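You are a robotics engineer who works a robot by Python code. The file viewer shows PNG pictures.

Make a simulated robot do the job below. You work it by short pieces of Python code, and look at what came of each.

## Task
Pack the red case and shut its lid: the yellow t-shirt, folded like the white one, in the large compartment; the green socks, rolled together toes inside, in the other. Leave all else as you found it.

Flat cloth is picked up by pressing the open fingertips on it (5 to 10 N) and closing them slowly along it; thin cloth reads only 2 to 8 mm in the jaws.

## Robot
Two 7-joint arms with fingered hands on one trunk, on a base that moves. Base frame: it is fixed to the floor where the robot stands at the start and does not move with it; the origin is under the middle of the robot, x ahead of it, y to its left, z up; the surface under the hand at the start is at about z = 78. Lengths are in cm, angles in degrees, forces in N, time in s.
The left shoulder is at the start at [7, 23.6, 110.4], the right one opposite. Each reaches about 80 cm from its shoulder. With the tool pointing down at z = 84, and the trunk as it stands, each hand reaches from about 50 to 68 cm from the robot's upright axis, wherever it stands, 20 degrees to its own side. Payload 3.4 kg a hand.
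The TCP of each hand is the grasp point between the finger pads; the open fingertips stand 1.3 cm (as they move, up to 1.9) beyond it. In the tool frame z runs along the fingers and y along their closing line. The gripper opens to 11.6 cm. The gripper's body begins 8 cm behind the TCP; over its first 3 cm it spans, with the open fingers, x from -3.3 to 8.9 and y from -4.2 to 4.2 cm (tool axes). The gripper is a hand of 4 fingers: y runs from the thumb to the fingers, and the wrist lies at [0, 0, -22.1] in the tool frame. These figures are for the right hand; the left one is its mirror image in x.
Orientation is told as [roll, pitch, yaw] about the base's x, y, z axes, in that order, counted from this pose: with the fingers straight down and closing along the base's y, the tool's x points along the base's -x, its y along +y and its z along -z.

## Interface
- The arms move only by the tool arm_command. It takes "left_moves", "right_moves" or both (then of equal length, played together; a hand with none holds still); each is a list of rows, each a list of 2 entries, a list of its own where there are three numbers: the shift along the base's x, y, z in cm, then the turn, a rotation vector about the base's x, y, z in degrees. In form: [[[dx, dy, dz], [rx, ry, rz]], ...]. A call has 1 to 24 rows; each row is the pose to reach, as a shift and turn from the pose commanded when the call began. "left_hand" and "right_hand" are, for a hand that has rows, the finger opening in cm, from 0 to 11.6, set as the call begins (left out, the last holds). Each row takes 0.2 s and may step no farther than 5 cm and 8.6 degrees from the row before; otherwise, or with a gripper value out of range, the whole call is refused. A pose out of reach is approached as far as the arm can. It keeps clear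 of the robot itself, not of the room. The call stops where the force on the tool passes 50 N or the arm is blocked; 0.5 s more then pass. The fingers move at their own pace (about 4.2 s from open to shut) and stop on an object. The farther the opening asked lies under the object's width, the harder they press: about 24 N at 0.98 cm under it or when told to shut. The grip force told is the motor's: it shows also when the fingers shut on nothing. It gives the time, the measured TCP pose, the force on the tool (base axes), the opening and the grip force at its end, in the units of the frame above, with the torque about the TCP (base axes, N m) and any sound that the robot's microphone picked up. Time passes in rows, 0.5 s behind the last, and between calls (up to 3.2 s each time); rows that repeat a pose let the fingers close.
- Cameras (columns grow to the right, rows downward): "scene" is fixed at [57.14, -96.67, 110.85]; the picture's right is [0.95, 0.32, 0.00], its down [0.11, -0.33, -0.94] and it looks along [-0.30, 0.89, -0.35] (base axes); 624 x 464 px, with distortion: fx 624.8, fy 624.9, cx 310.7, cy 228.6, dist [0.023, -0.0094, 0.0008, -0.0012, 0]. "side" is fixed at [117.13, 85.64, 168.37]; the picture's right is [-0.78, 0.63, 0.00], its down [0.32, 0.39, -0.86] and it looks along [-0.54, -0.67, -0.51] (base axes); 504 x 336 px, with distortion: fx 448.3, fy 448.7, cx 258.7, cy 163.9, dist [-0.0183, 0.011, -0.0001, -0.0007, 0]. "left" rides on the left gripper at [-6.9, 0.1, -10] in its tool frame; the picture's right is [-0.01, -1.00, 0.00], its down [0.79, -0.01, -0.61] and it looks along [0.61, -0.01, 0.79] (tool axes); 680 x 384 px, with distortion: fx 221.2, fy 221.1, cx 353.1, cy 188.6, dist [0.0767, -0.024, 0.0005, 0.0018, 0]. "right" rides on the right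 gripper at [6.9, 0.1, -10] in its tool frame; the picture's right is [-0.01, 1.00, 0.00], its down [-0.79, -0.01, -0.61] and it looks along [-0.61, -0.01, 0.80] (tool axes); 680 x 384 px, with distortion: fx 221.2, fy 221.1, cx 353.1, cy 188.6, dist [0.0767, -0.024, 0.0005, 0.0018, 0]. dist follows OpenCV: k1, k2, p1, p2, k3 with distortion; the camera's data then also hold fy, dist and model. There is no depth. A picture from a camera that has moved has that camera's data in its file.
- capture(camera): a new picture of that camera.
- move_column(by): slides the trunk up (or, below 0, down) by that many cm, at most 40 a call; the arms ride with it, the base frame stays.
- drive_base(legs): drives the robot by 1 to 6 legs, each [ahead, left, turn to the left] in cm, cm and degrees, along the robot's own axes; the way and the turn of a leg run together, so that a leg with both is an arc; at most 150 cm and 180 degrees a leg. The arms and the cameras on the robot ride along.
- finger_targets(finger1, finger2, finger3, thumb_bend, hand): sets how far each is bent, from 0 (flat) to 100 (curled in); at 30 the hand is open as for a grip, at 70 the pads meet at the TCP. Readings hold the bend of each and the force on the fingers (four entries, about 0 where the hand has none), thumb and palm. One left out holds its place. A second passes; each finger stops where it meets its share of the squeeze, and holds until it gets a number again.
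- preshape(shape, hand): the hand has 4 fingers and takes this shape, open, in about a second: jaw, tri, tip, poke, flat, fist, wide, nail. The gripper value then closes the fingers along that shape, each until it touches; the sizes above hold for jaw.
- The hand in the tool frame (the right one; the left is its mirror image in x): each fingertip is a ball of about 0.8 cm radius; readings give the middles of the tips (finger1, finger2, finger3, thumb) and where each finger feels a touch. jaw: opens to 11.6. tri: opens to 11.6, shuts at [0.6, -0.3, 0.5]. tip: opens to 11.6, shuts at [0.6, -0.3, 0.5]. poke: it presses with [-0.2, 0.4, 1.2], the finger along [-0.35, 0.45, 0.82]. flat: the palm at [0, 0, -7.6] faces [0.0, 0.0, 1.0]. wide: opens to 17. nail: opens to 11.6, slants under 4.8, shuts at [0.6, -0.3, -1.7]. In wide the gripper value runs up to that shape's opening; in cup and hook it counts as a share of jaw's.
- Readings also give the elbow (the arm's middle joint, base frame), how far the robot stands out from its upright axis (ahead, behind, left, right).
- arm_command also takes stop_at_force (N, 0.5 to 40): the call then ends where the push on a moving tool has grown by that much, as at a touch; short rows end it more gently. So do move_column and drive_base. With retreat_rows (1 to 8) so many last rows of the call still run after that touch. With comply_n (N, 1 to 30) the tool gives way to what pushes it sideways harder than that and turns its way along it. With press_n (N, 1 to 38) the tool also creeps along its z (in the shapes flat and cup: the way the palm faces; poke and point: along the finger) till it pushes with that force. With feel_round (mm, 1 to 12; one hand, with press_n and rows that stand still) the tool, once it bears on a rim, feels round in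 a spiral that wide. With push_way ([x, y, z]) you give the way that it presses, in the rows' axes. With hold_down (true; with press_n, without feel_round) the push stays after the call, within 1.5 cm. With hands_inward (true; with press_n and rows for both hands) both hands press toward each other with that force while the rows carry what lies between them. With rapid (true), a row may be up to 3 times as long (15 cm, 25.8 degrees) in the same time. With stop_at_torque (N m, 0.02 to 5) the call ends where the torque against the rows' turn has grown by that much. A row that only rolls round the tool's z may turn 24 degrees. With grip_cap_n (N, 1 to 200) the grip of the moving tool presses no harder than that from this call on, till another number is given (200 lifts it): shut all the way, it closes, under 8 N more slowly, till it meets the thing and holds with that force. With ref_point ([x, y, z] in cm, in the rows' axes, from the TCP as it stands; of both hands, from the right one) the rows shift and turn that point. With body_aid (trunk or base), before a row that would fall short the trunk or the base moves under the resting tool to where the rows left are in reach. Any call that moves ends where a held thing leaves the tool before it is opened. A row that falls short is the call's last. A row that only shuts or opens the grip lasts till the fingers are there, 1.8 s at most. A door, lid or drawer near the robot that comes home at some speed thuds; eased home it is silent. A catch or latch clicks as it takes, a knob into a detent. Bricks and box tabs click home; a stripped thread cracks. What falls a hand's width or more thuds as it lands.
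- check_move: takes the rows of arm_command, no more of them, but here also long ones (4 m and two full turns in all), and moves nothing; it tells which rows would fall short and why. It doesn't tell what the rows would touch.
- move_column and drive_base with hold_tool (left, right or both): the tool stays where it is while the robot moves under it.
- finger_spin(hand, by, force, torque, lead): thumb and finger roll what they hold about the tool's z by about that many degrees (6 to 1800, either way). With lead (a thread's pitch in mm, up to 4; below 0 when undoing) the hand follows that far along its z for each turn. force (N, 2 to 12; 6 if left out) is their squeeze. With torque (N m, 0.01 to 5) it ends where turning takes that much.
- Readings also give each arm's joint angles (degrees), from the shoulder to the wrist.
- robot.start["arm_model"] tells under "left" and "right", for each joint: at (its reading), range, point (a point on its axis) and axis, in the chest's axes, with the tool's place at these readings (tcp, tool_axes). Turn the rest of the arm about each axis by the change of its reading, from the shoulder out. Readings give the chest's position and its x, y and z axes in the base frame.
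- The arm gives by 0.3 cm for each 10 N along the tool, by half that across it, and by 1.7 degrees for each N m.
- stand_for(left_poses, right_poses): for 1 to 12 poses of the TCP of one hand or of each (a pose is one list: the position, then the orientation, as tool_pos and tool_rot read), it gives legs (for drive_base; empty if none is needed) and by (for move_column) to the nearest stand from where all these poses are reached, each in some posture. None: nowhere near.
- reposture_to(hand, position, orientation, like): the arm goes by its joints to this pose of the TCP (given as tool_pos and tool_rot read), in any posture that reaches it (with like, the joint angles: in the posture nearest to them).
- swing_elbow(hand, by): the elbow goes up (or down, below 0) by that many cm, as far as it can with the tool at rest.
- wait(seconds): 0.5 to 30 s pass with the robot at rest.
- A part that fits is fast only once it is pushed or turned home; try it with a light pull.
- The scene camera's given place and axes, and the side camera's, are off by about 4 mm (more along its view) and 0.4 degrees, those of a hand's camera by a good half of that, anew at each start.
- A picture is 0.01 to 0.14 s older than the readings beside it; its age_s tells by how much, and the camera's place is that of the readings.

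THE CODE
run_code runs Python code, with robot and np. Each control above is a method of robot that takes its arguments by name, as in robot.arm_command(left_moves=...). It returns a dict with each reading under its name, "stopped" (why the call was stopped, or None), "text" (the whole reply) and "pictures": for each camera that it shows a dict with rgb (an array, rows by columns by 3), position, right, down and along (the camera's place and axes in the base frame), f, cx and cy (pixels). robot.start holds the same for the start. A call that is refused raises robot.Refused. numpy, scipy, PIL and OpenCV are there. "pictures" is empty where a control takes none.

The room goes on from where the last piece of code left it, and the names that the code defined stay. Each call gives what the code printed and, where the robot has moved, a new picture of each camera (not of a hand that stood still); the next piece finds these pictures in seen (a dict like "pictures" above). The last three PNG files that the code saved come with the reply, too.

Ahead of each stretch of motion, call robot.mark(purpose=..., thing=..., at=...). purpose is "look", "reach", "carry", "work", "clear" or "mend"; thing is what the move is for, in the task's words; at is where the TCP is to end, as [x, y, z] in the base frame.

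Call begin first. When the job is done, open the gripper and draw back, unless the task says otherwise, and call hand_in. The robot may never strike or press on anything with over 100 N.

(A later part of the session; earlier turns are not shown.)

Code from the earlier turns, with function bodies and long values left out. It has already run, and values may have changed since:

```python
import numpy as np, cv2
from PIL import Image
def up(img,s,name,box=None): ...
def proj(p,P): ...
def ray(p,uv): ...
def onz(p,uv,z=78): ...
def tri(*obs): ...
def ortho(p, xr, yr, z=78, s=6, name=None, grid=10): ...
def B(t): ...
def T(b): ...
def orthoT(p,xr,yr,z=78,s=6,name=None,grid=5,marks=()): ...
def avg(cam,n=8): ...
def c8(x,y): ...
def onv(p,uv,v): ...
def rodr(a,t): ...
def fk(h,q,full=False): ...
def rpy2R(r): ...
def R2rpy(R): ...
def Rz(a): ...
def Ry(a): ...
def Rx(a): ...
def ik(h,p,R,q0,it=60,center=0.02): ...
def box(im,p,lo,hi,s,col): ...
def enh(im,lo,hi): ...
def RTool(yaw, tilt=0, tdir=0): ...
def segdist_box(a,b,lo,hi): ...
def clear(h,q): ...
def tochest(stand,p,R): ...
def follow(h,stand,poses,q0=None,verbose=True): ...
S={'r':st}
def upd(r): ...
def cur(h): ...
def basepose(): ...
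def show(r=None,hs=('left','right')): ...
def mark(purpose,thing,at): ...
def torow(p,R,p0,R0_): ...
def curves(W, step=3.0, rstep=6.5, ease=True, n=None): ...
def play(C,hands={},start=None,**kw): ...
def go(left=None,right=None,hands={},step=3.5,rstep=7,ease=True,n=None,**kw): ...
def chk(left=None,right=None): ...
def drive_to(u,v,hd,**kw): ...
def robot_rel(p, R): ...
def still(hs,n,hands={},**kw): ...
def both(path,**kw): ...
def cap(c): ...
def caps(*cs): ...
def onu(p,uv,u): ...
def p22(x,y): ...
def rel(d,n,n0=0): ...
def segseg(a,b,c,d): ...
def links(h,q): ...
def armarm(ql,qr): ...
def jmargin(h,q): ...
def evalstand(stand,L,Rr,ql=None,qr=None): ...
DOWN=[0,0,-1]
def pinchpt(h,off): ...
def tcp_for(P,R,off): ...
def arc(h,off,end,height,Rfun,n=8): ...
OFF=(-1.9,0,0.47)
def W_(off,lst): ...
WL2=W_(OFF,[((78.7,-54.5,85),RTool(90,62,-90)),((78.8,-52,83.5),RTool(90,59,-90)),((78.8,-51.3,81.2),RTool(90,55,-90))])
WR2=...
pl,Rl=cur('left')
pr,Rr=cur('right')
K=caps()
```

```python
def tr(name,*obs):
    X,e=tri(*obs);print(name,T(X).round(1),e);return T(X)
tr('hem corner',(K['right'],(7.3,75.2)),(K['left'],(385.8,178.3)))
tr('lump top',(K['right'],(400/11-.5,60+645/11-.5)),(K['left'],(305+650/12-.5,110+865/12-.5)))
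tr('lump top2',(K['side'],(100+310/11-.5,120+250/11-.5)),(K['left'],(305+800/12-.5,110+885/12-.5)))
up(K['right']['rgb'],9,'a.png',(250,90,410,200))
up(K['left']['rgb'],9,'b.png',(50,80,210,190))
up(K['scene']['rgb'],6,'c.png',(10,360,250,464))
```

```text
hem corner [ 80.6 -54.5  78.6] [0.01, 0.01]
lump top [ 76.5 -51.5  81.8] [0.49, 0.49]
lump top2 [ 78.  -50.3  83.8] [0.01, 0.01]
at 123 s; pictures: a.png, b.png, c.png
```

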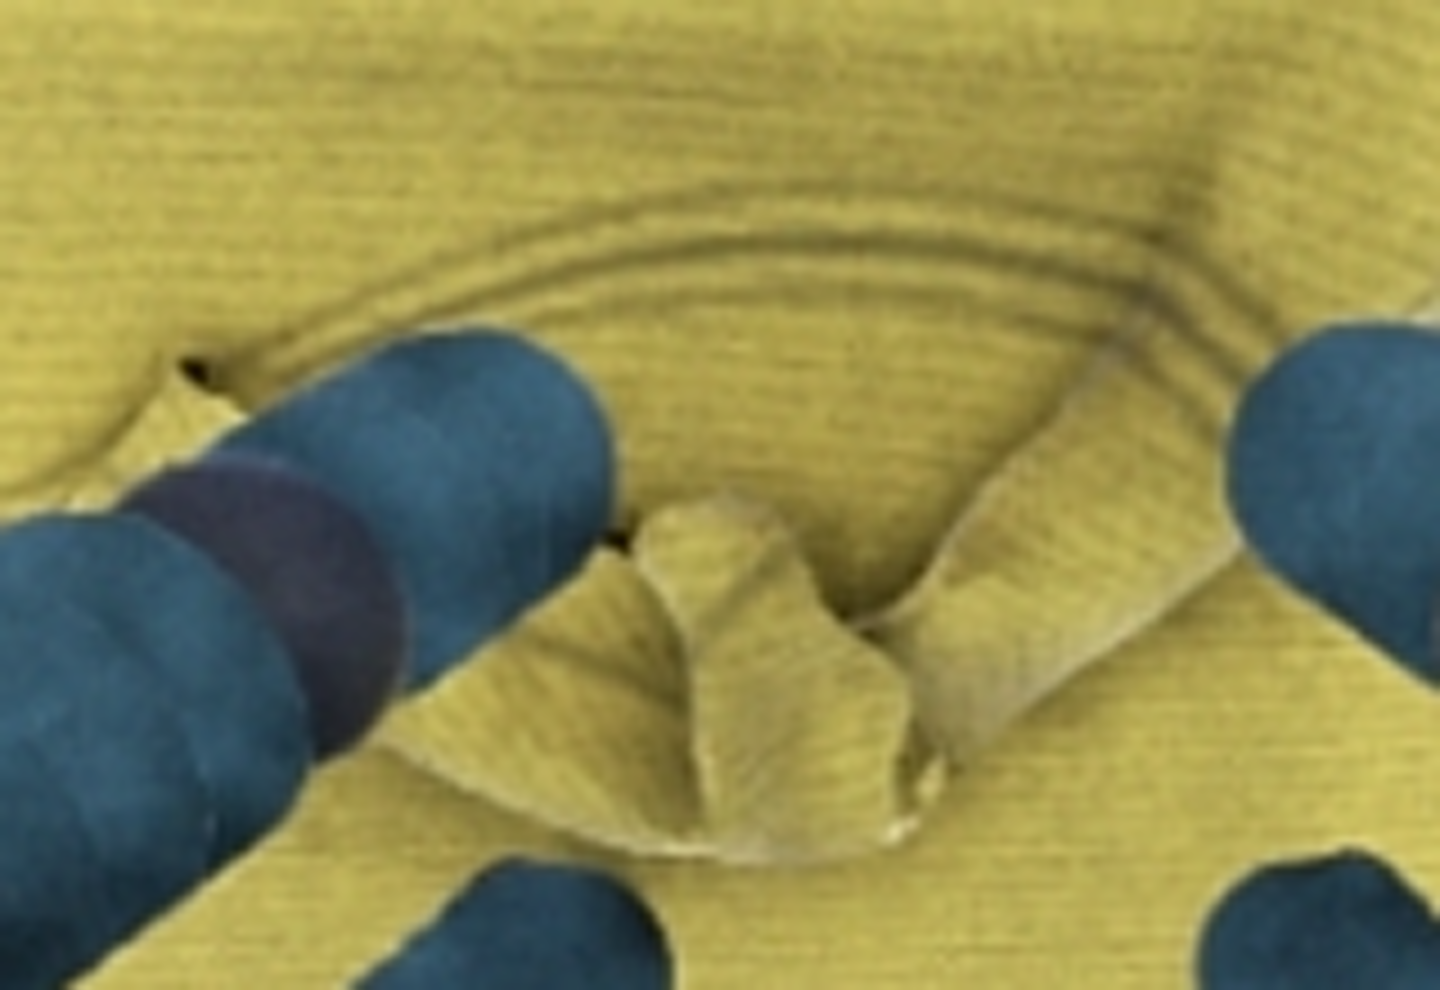

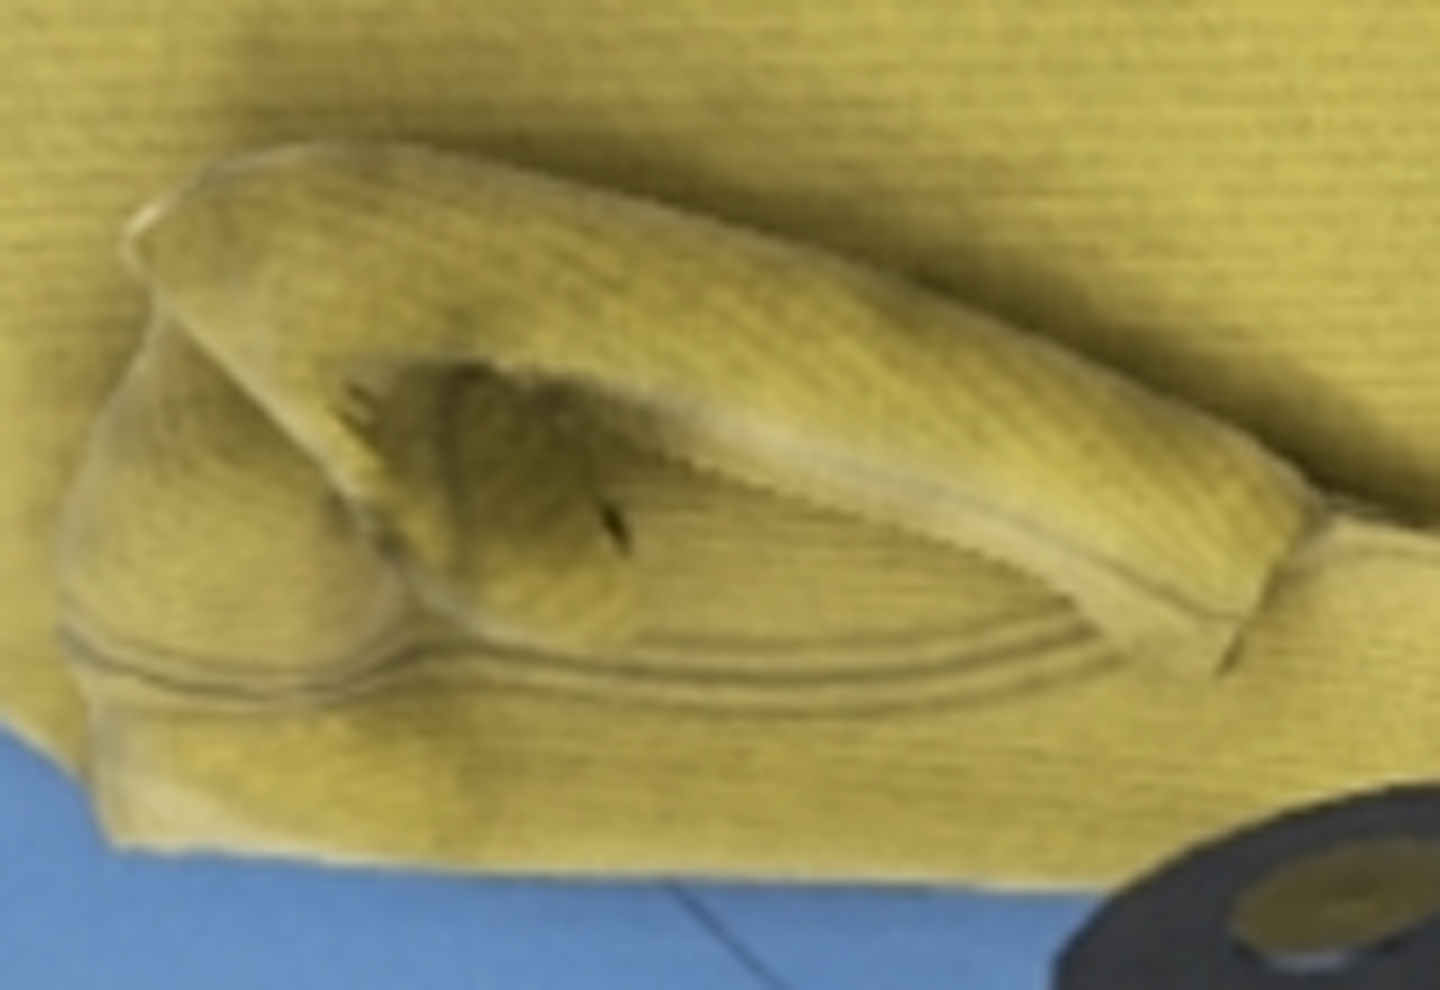

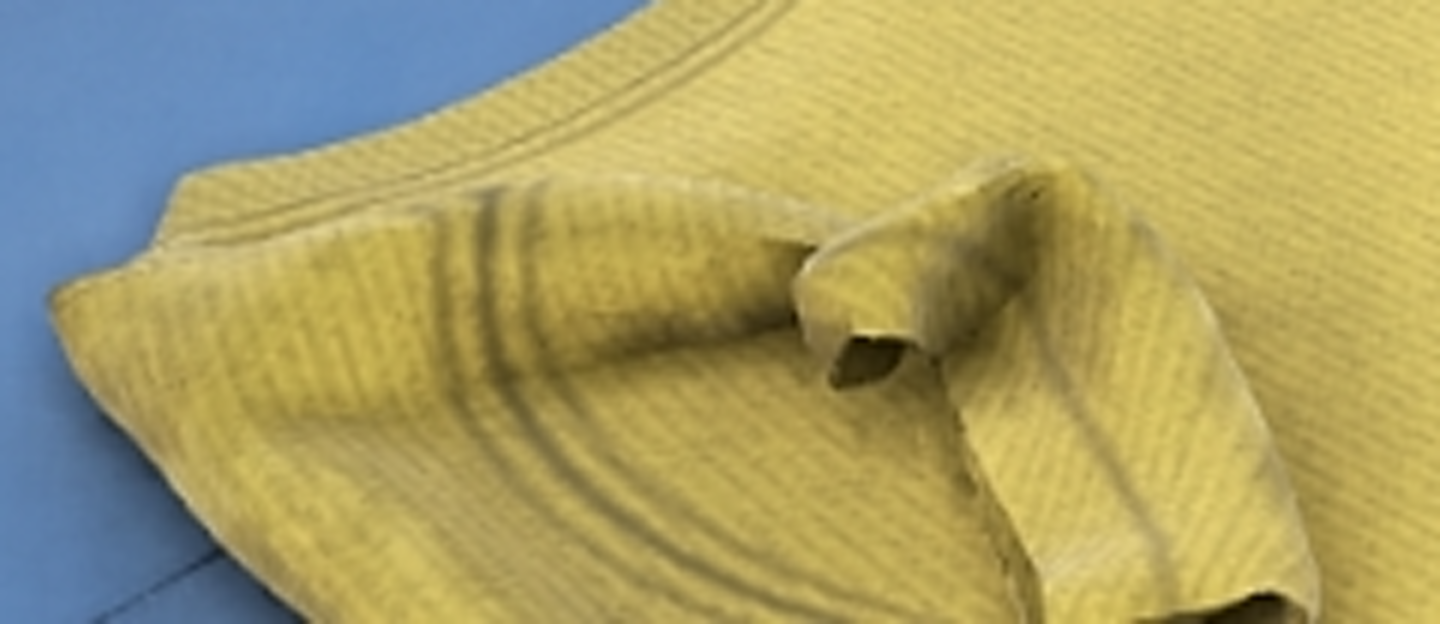

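```python
tip=tr('sleeve tip',(K['right'],(250+705/9-.5,90+497/9-.5)),(K['scene'],(10+865/6-.5,360+338/6-.5)))
tr('sleeve tip L',(K['right'],(250+705/9-.5,90+497/9-.5)),(K['left'],(50+570/9-.5,80+640/9-.5)))
tr('lump',(K['right'],(250+760/9-.5,90+855/9-.5)),(K['scene'],(10+1010/6-.5,360+158/6-.5)))
OFF2=(1.9,0,0.47)
RL0=RTool(0,20,0)   # left: closing along v, leaning forward; near pair (tool +x) is lower
RR0=RTool(90,25,90) # right: leaning left; its right pair (tool +x) is lower
print((RL0@np.array(OFF2)).round(2),(RR0@np.array(OFF2)).round(2))
WLa=W_(OFF2,[((79,-50,88),RTool(40,12,0)),((80.4,-53.4,84.5),RL0),((80.4,-53.4,79.1),RL0),((84,-54,85),RTool(0,28,0)),((87,-52,87),RTool(0,35,0)),((86.5,-46,80.5),Rx(-30)@RTool(0,33,0))])
WRa=W_(OFF2,[((50.5,-49,88),RTool(90,10,90)),((51,-48,85),RR0),((51,-47.5,81.8),RR0),((50,-47,90),RTool(90,5,90)),((49,-45,93),RTool(90,5,-90)),((50,-39,81.5),RTool(90,5,-90))])
r=chk(left=WLa,right=WRa)
print(np.round(evalstand(basepose(),WLa,WRa,S['r']['left_joint angles'],S['r']['right_joint angles']),1))
print((Rx(-30)@RTool(0,33,0))[:,2])
```

```text
sleeve tip [ 51.7 -48.1  80.4] [0.33, 0.33]
sleeve tip L [ 51.3 -48.6  81.2] [0.2, 0.2]
lump [ 51.  -44.6  81.3] [0.16, 0.16]
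[-1.62  0.   -1.09] [-0.   -1.52 -1.23]
every row is in reach
left fingertips at the last pose, as now bent (base frame): [[70.1, -70.4, 81.0], [66.8, -70.4, 79.2], [65.3, -74.4, 81.8], [68.5, -74.6, 83.5]]
right fingertips at the last pose, as now bent (base frame): [[31.6, -52.7, 81.5], [32.8, -49.1, 81.2], [37.7, -50.8, 81.2], [36.4, -54.3, 81.4]]
[1.000e-01 8.500e+00 5.200e+00 4.960e+01 1.111e+02]
[ 0.54463904 -0.41933528 -0.72631002]
at 123 s; pictures: scene, side
```

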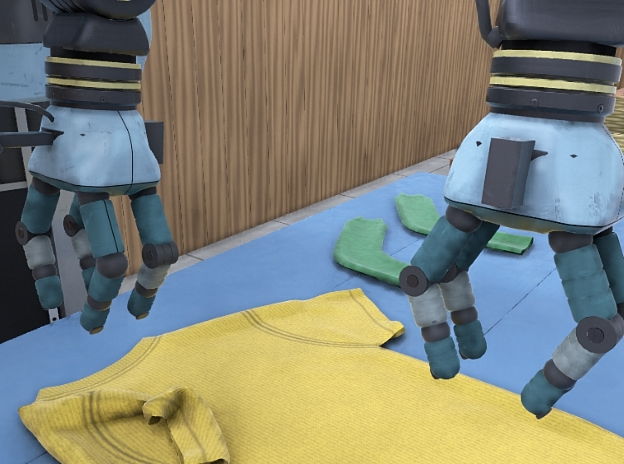

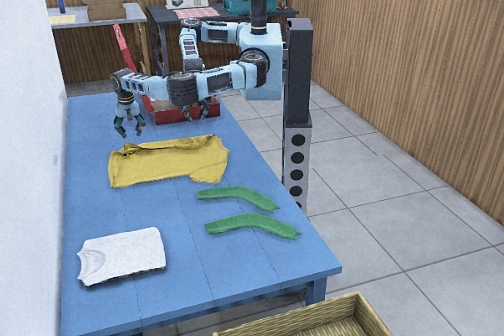

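```python
WLa=W_(OFF2,[((79.5,-50,88.5),RTool(35,13,0)),((81.3,-53.6,84.5),RL0),((80.6,-53.4,79.3),RL0)])
WRa=W_(OFF2,[((50.8,-50,88),RTool(90,12,90)),((51.3,-48.8,85),RR0),((51.4,-47.6,80.7),RR0)])
mark('mend','yellow t-shirt',WLa[-1][0])
r=go(left=WLa,right=WRa,hands={'left':2.8},step=2.0,rstep=7.5)
show()
K=caps()
up(K['left']['rgb'],4,'a.png',(190,50,530,320));up(K['right']['rgb'],4,'b.png',(190,50,530,320))
```

```text
t 128.1 stopped None base [ 18.2 -41.9 -19.8 117.5]
  left [ 82.21 -53.44  80.41] rpy [ -0.1 -20.3  -0. ] F [0.7 0.  0.8] w 2.74 g 0.1 ff [0.0, 0.0, 0.0, 0.0, 0.0, 0.1] q [  80   10 -108   52 -106   61  -18] el [ 59. -29. 112.]
  right [ 51.35 -46.06  81.95] rpy [ -0.1 -24.9  90. ] F [2.1 5.5 2.1] w 3.5 g 0.0 ff [0.0, 0.1, 0.1, 0.0, 0.0, 0.0] q [  75   21 -103  107  -99   54   65] el [ 38. -82. 110.]
at 128 s; pictures: scene, right, left, side, a.png, b.png
```

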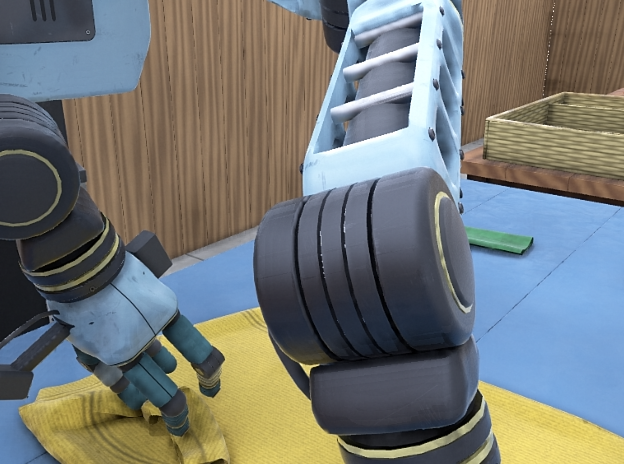

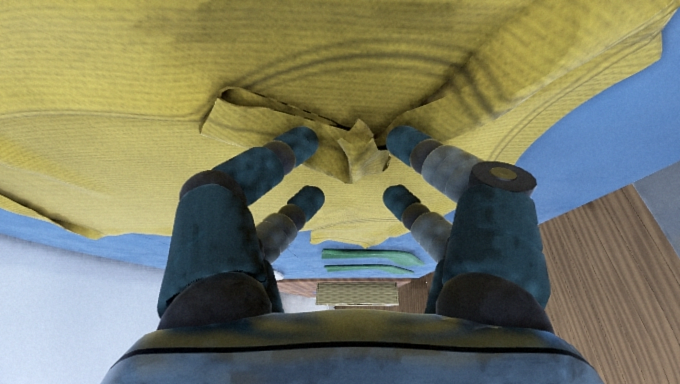

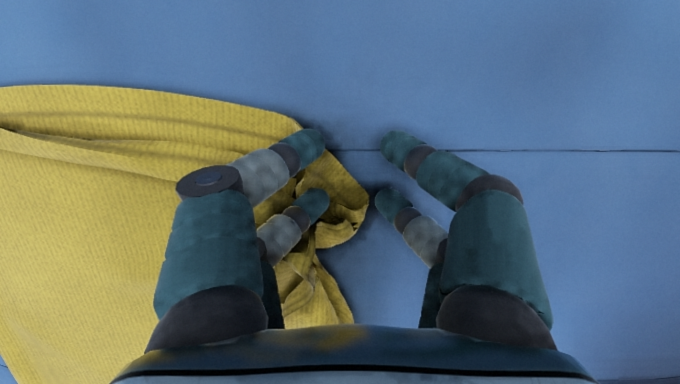

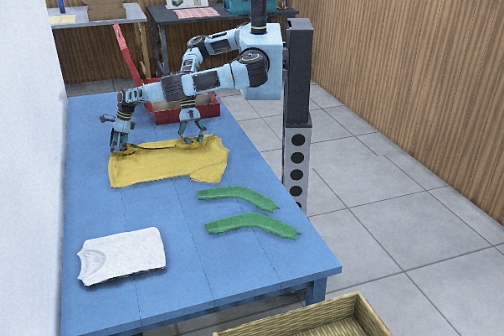

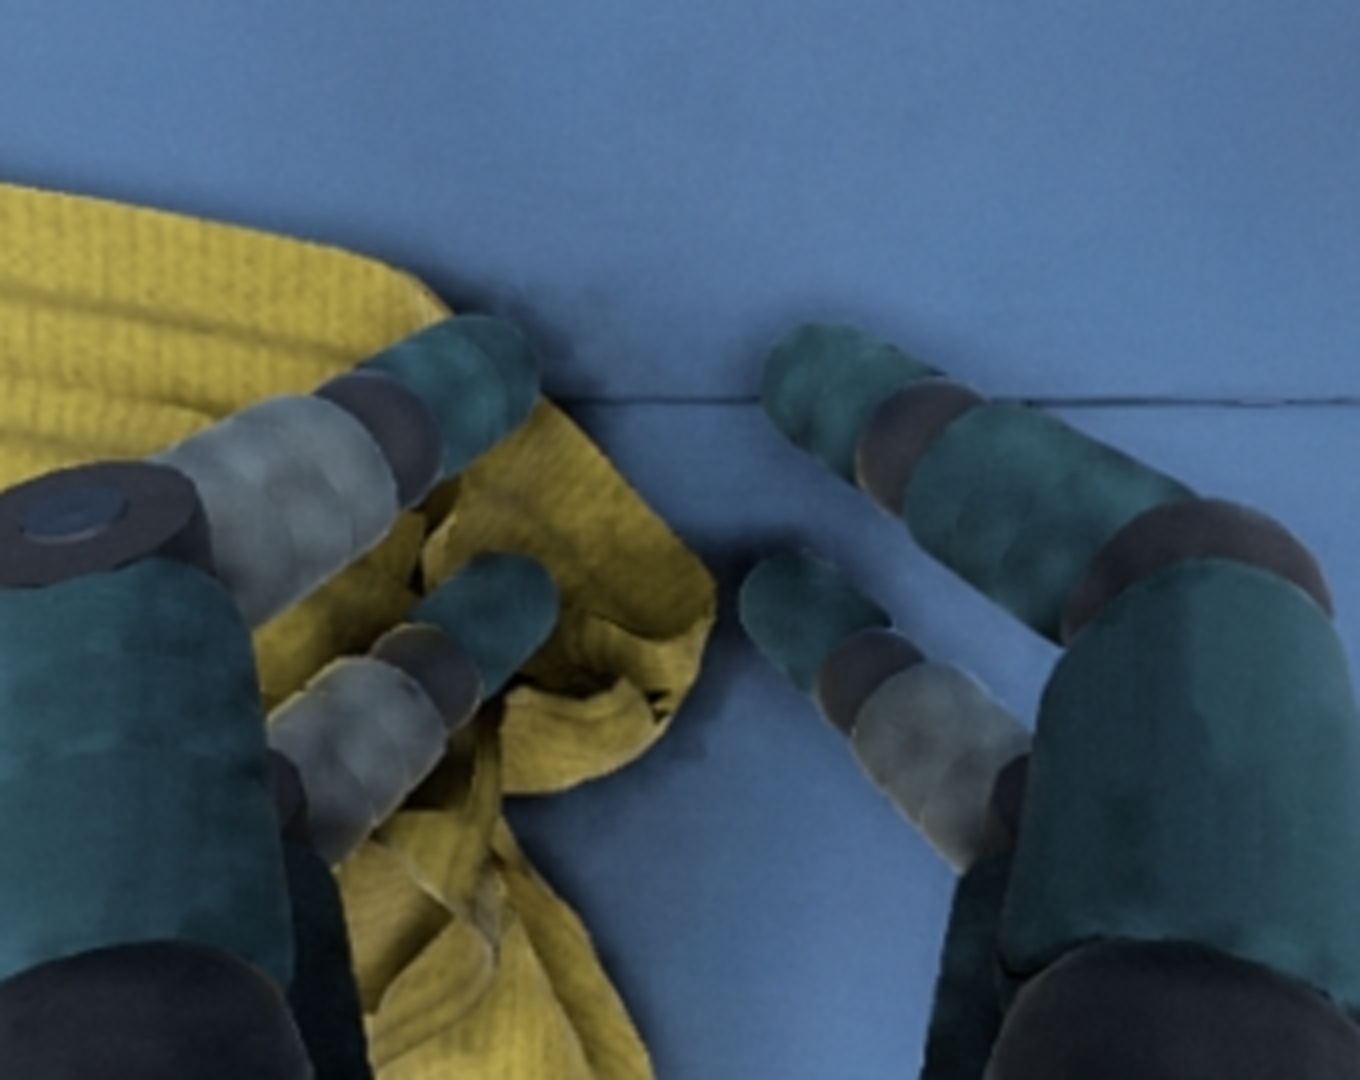

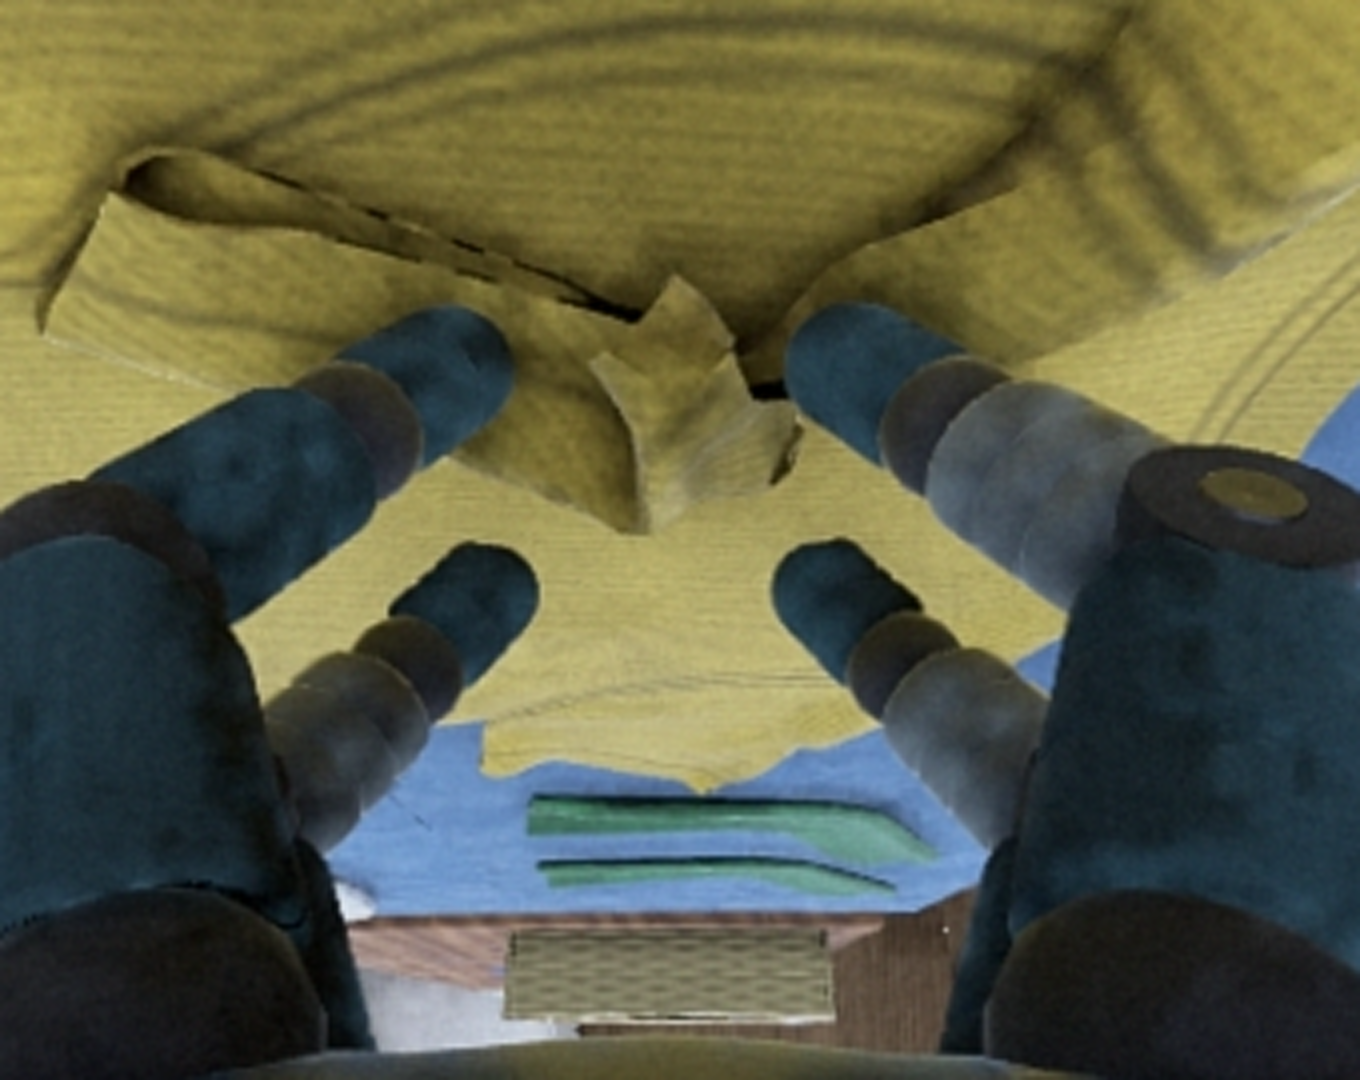

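```python
r=still(('left',),6,press_n=5.5,push_way=DOWN)
show(hs=('left',))
r=still(('left',),3,hands={'left':0},press_n=5.5,push_way=DOWN)
r=still(('right',),3,hands={'right':0})
show()
K=caps()
up(K['left']['rgb'],4,'a.png',(190,50,530,320));up(K['right']['rgb'],4,'b.png',(190,50,530,320))
```

```text
t 129.5 stopped None base [ 18.2 -41.9 -19.8 117.5]
  left [ 82.24 -53.45  80.11] rpy [  0.  -20.3   0. ] F [ 1.1 -0.2  5. ] w 2.79 g 0.0 ff [0.0, 0.5, 1.7, 0.0, 0.1, 0.1] q [  80    9 -108   51 -106   60  -19] el [ 59. -30. 112.]
t 134.5 stopped None base [ 18.2 -41.9 -19.8 117.5]
  left [ 82.21 -53.42  80.18] rpy [ -0.1 -20.3   0.1] F [ 1.2 -0.2  6.7] w 0.0 g 24.0 ff [0.1, 0.0, 0.0, 0.0, 0.0, 0.0] q [  80    9 -108   51 -106   60  -19] el [ 59. -30. 112.]
  right [ 51.34 -46.09  81.95] rpy [ -0.2 -24.9  90. ] F [2.5 6.3 2.3] w 0.0 g 24.1 ff [0.0, 0.0, 0.0, 0.0, 0.0, 0.1] q [  75   21 -103  106  -99   54   65] el [ 38. -82. 110.]
at 135 s; pictures: scene, right, left, side, a.png, b.png
```

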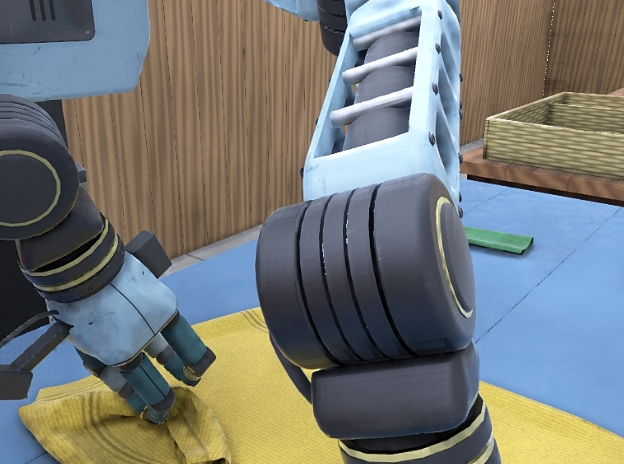

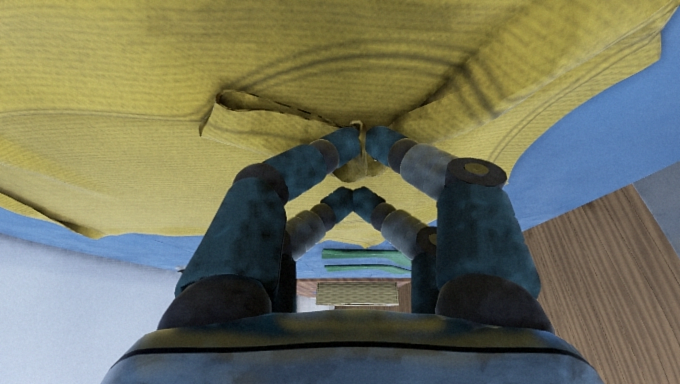

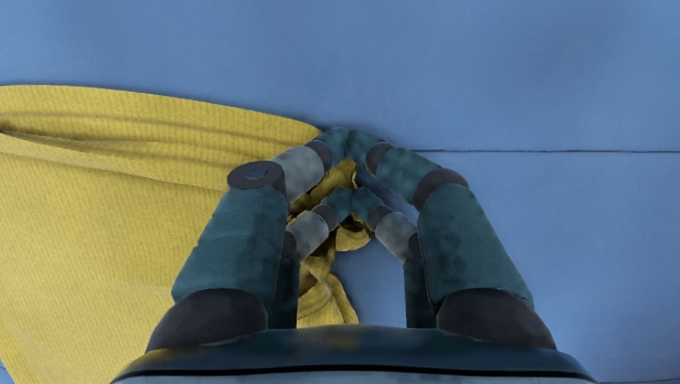

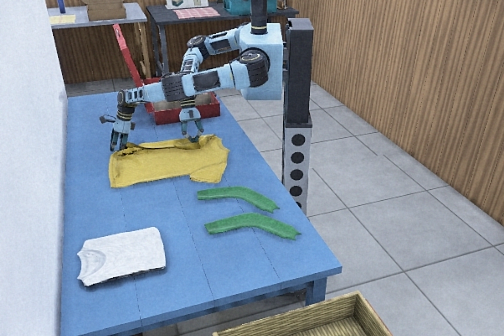

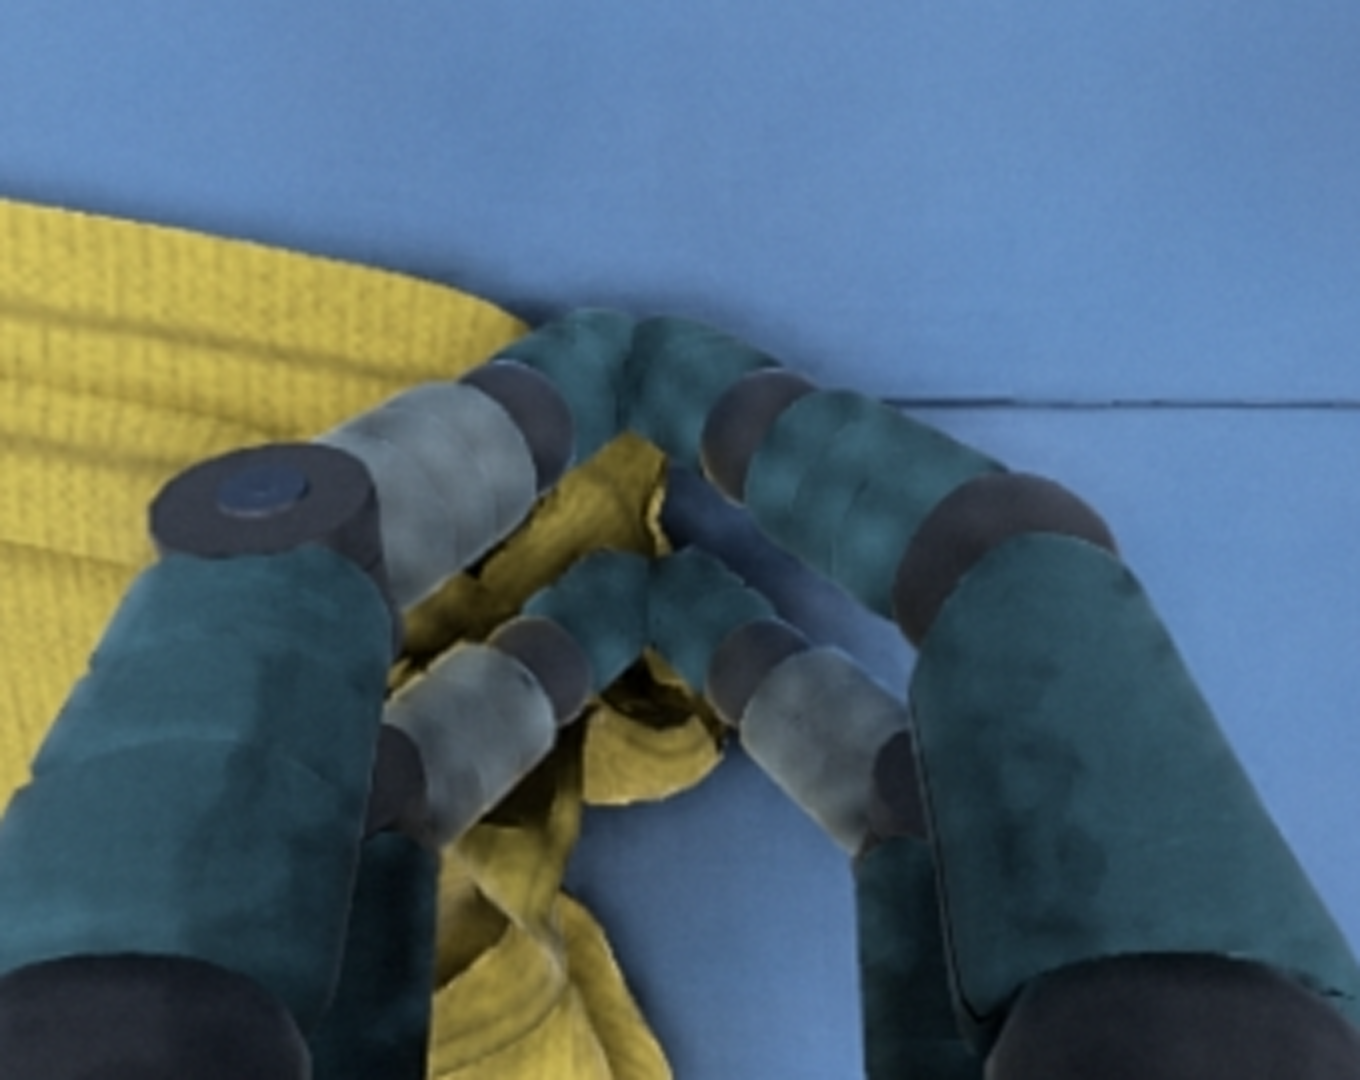

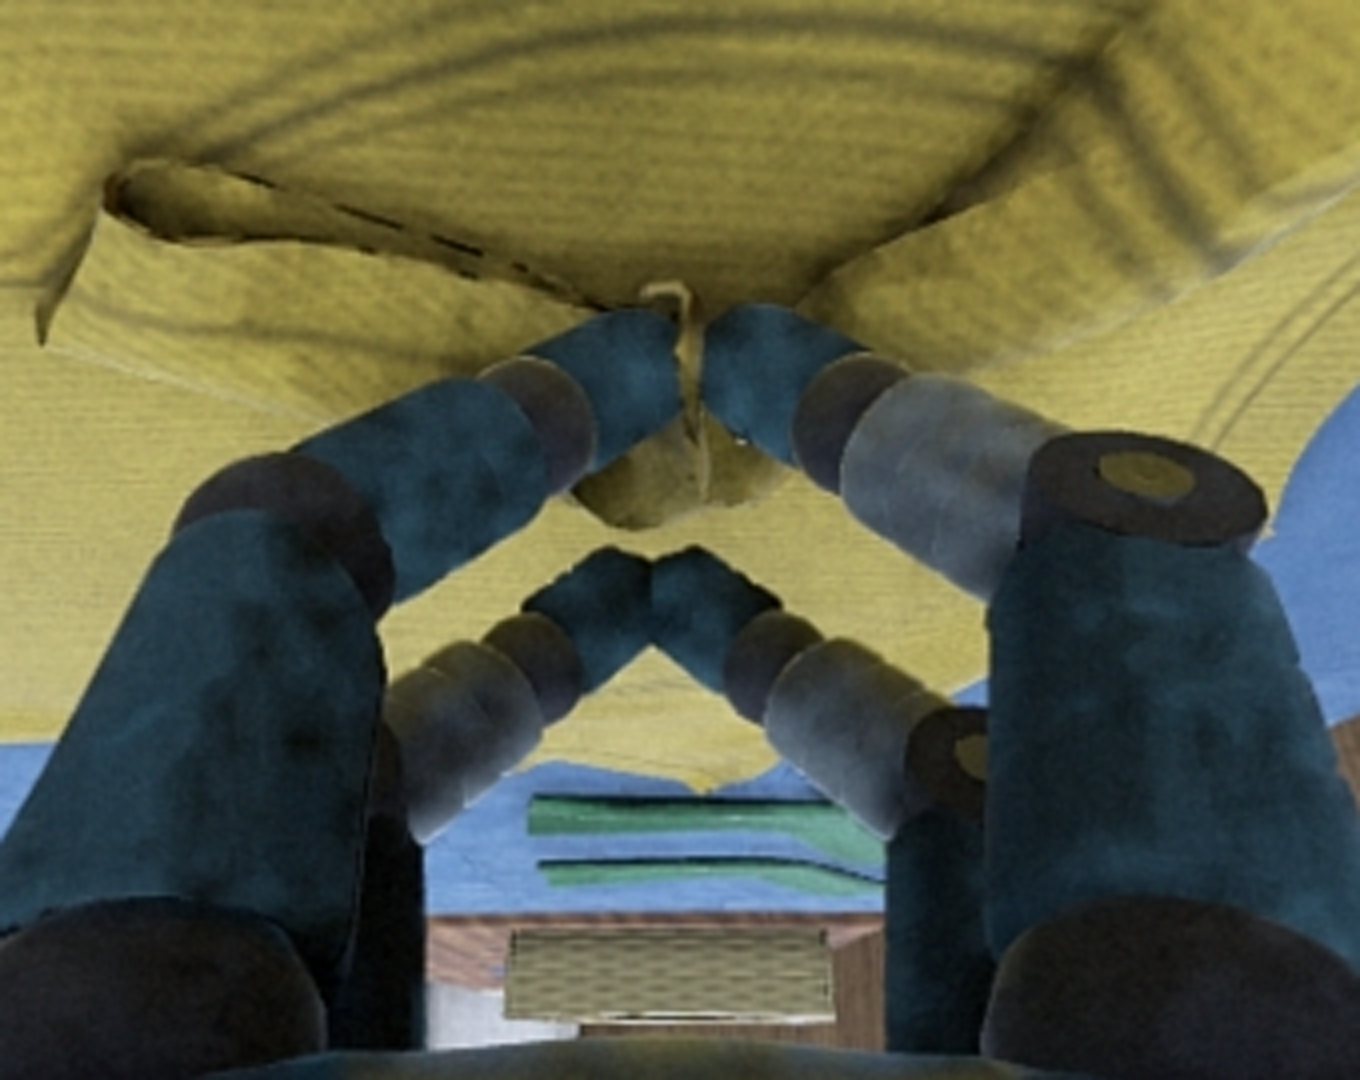

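```python
r=go(left=W_(OFF2,[((82,-54.3,82),RTool(0,23,0))]),step=1.2)
show(hs=('left',))
K=caps()
up(K['left']['rgb'],4,'a.png',(190,50,530,320))
```

```text
t 138.5 stopped None base [ 18.2 -41.9 -19.8 117.5]
  left [ 83.57 -54.36  82.88] rpy [ -0. -23.   0.] F [ 0.5 -0.5 -0.5] w 0.0 g 3.2 ff [0.0, 0.1, 0.0, 0.0, 0.0, 0.1] q [  83    8 -108   51 -107   62  -18] el [ 59. -30. 113.]
at 138 s; pictures: scene, left, side, a.png
```

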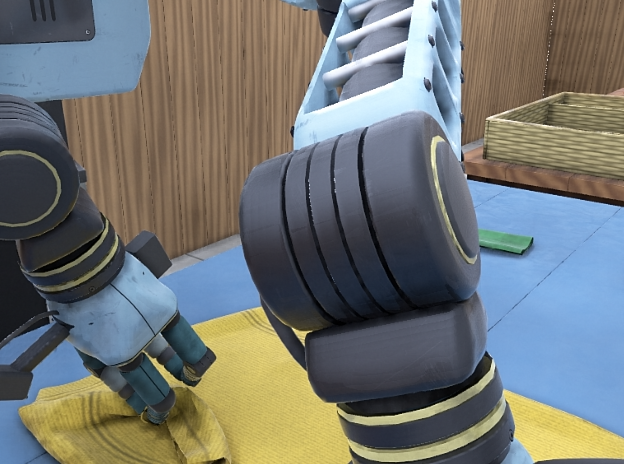

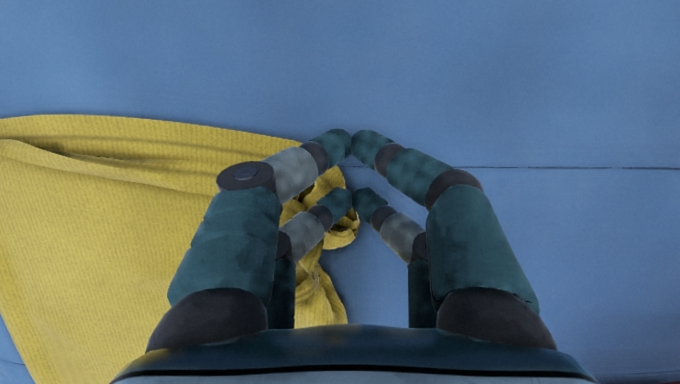

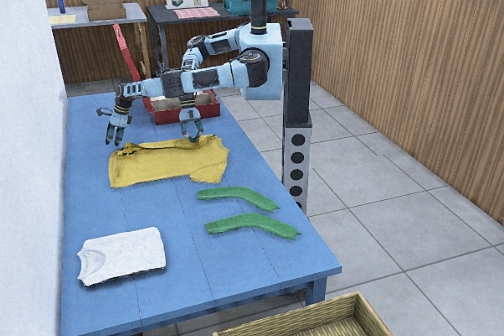

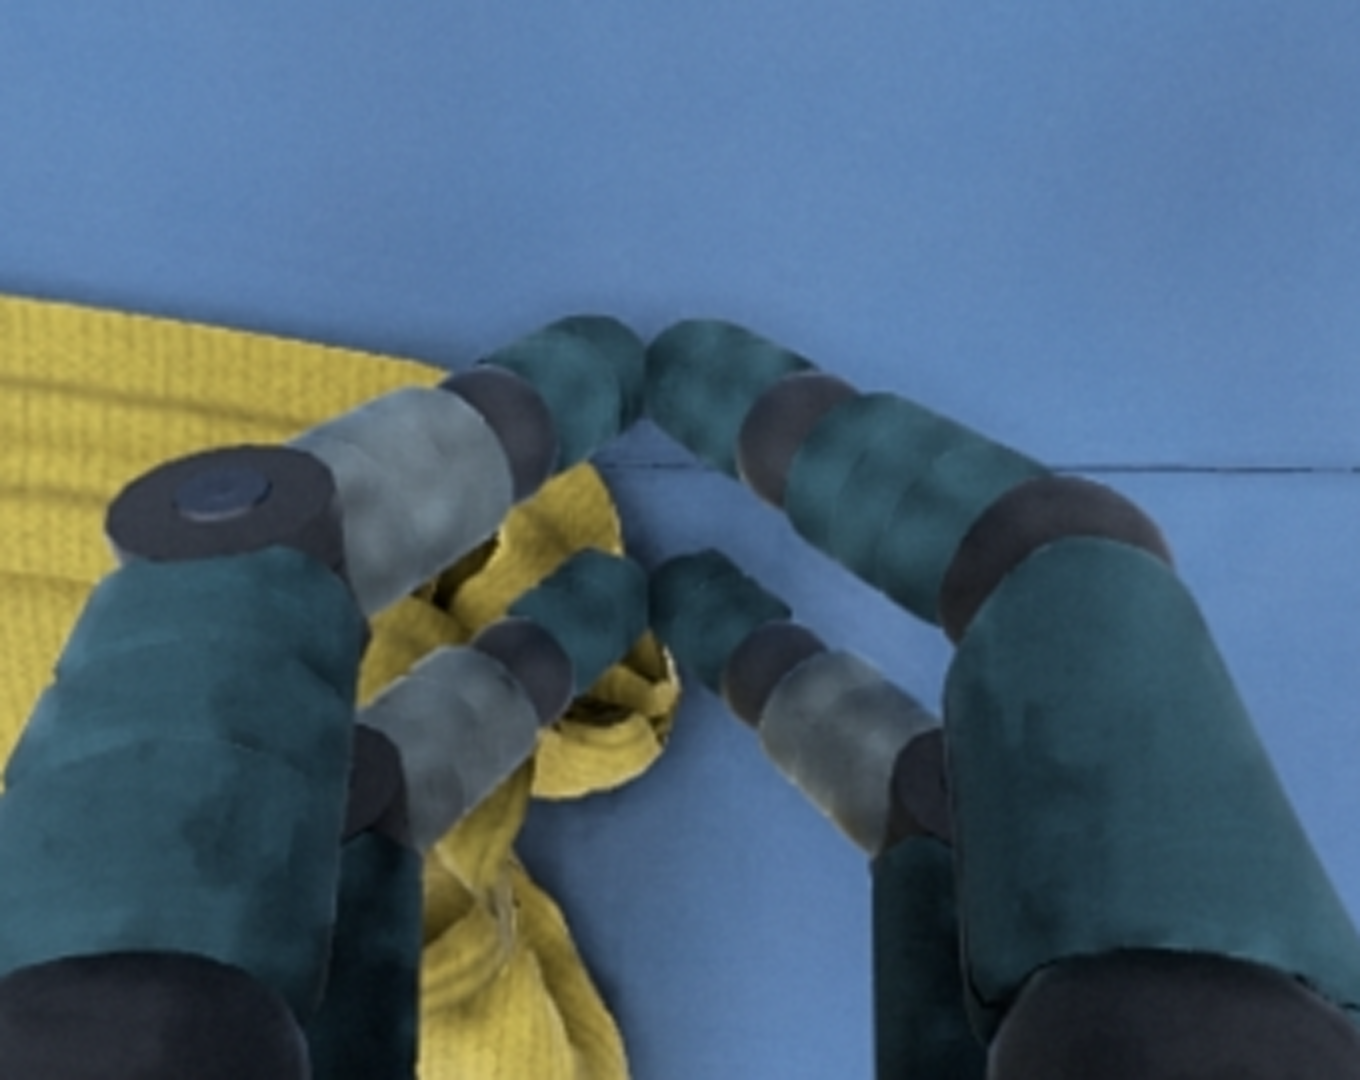

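```python
a=orthoT(K['left'],(70,90),(-62,-42),z=78.6,s=35,grid=2);b=orthoT(K['left'],(70,90),(-62,-42),z=80,s=35,grid=2)
Image.fromarray(np.concatenate([a,b],1)).save('a.png')
up(K['side']['rgb'],14,'c.png',(100,125,170,175))
```

```text
at 138 s; pictures: a.png, c.png
```

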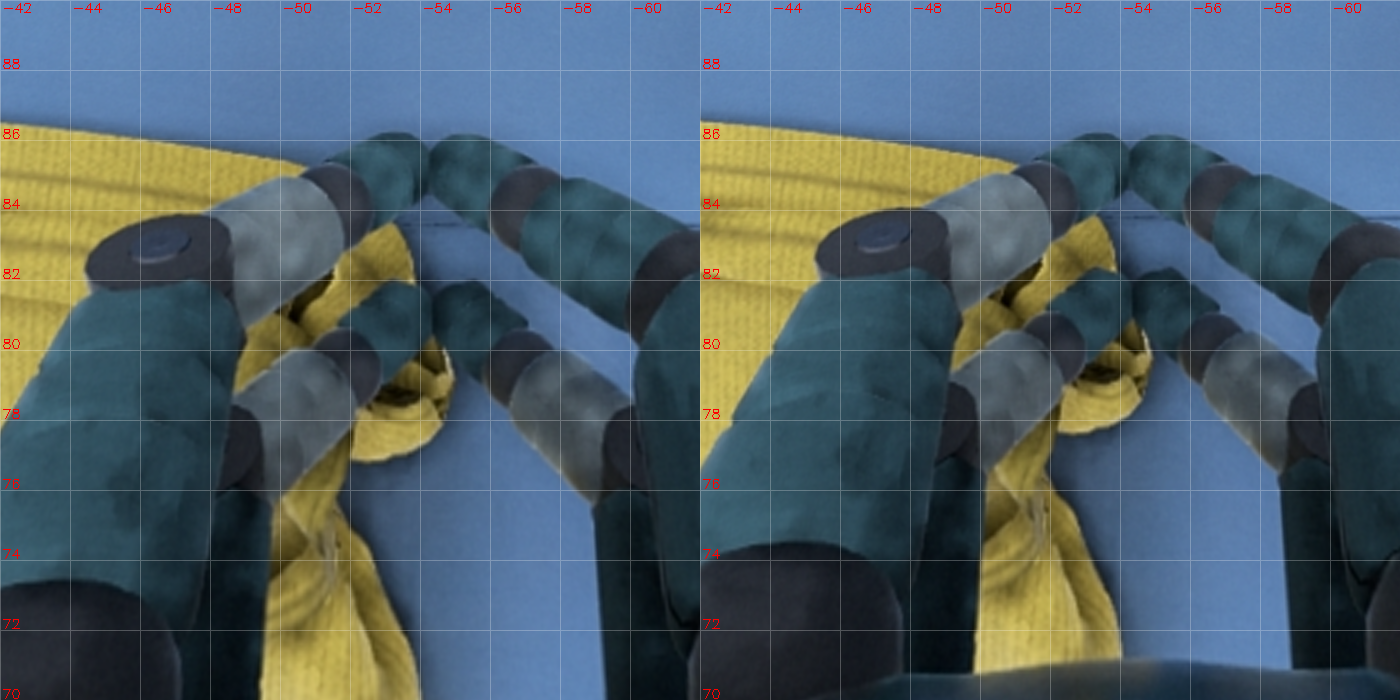

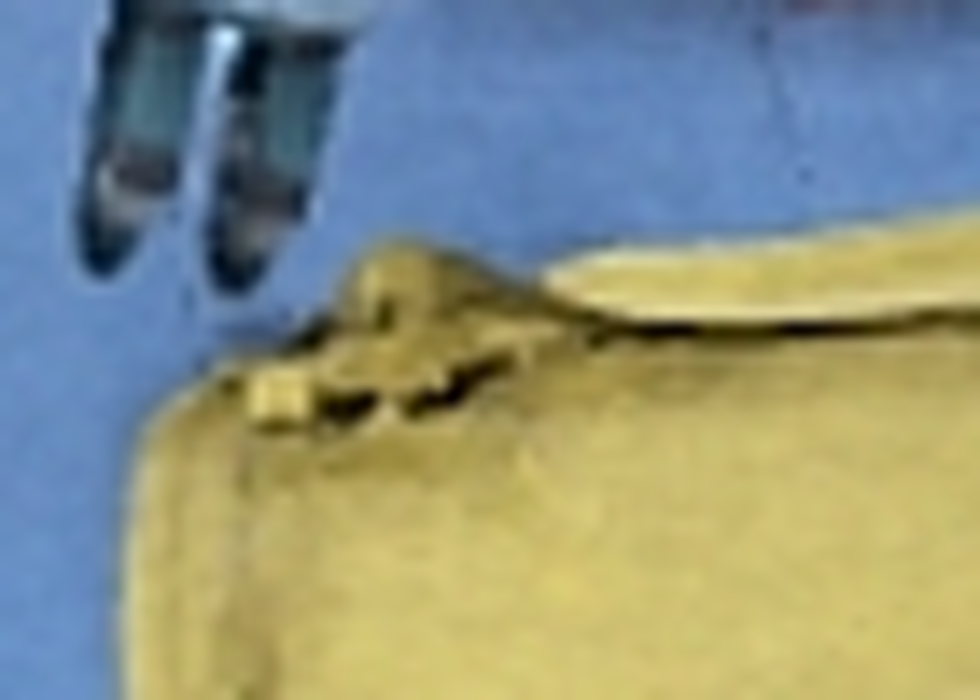

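```python
r=go(left=W_(OFF2,[((80.6,-54.3,82),RL0),((79.4,-54.0,81),RL0),((79.0,-53.8,79.25),RL0)]),hands={'left':2.8},n=9)
K=caps('left');up(K['left']['rgb'],4,'a.png',(190,50,530,320))
show(hs=('left',))
r=still(('left',),3,hands={'left':0})
show(hs=('left',))
K=caps('left');up(K['left']['rgb'],4,'b.png',(190,50,530,320))
```

```text
t 140.7 stopped None base [ 18.2 -41.9 -19.8 117.5]
  left [ 80.62 -53.75  80.39] rpy [  0.  -20.2  -0. ] F [ 1.  -0.3  1.3] w 2.94 g 0.0 ff [0.0, 0.0, 0.0, 0.1, 0.0, 0.1] q [  81   11 -108   57 -108   62  -14] el [ 59. -29. 112.]
t 142.9 stopped None base [ 18.2 -41.9 -19.8 117.5]
  left [ 80.61 -53.75  80.46] rpy [ -0.1 -20.1  -0. ] F [0.5 0.1 2.5] w 0.0 g 23.5 ff [0.0, 0.1, 0.1, 0.1, 0.1, 0.0] q [  81   11 -108   57 -108   62  -14] el [ 59. -29. 112.]
at 143 s; pictures: scene, left, side, a.png, b.png
```

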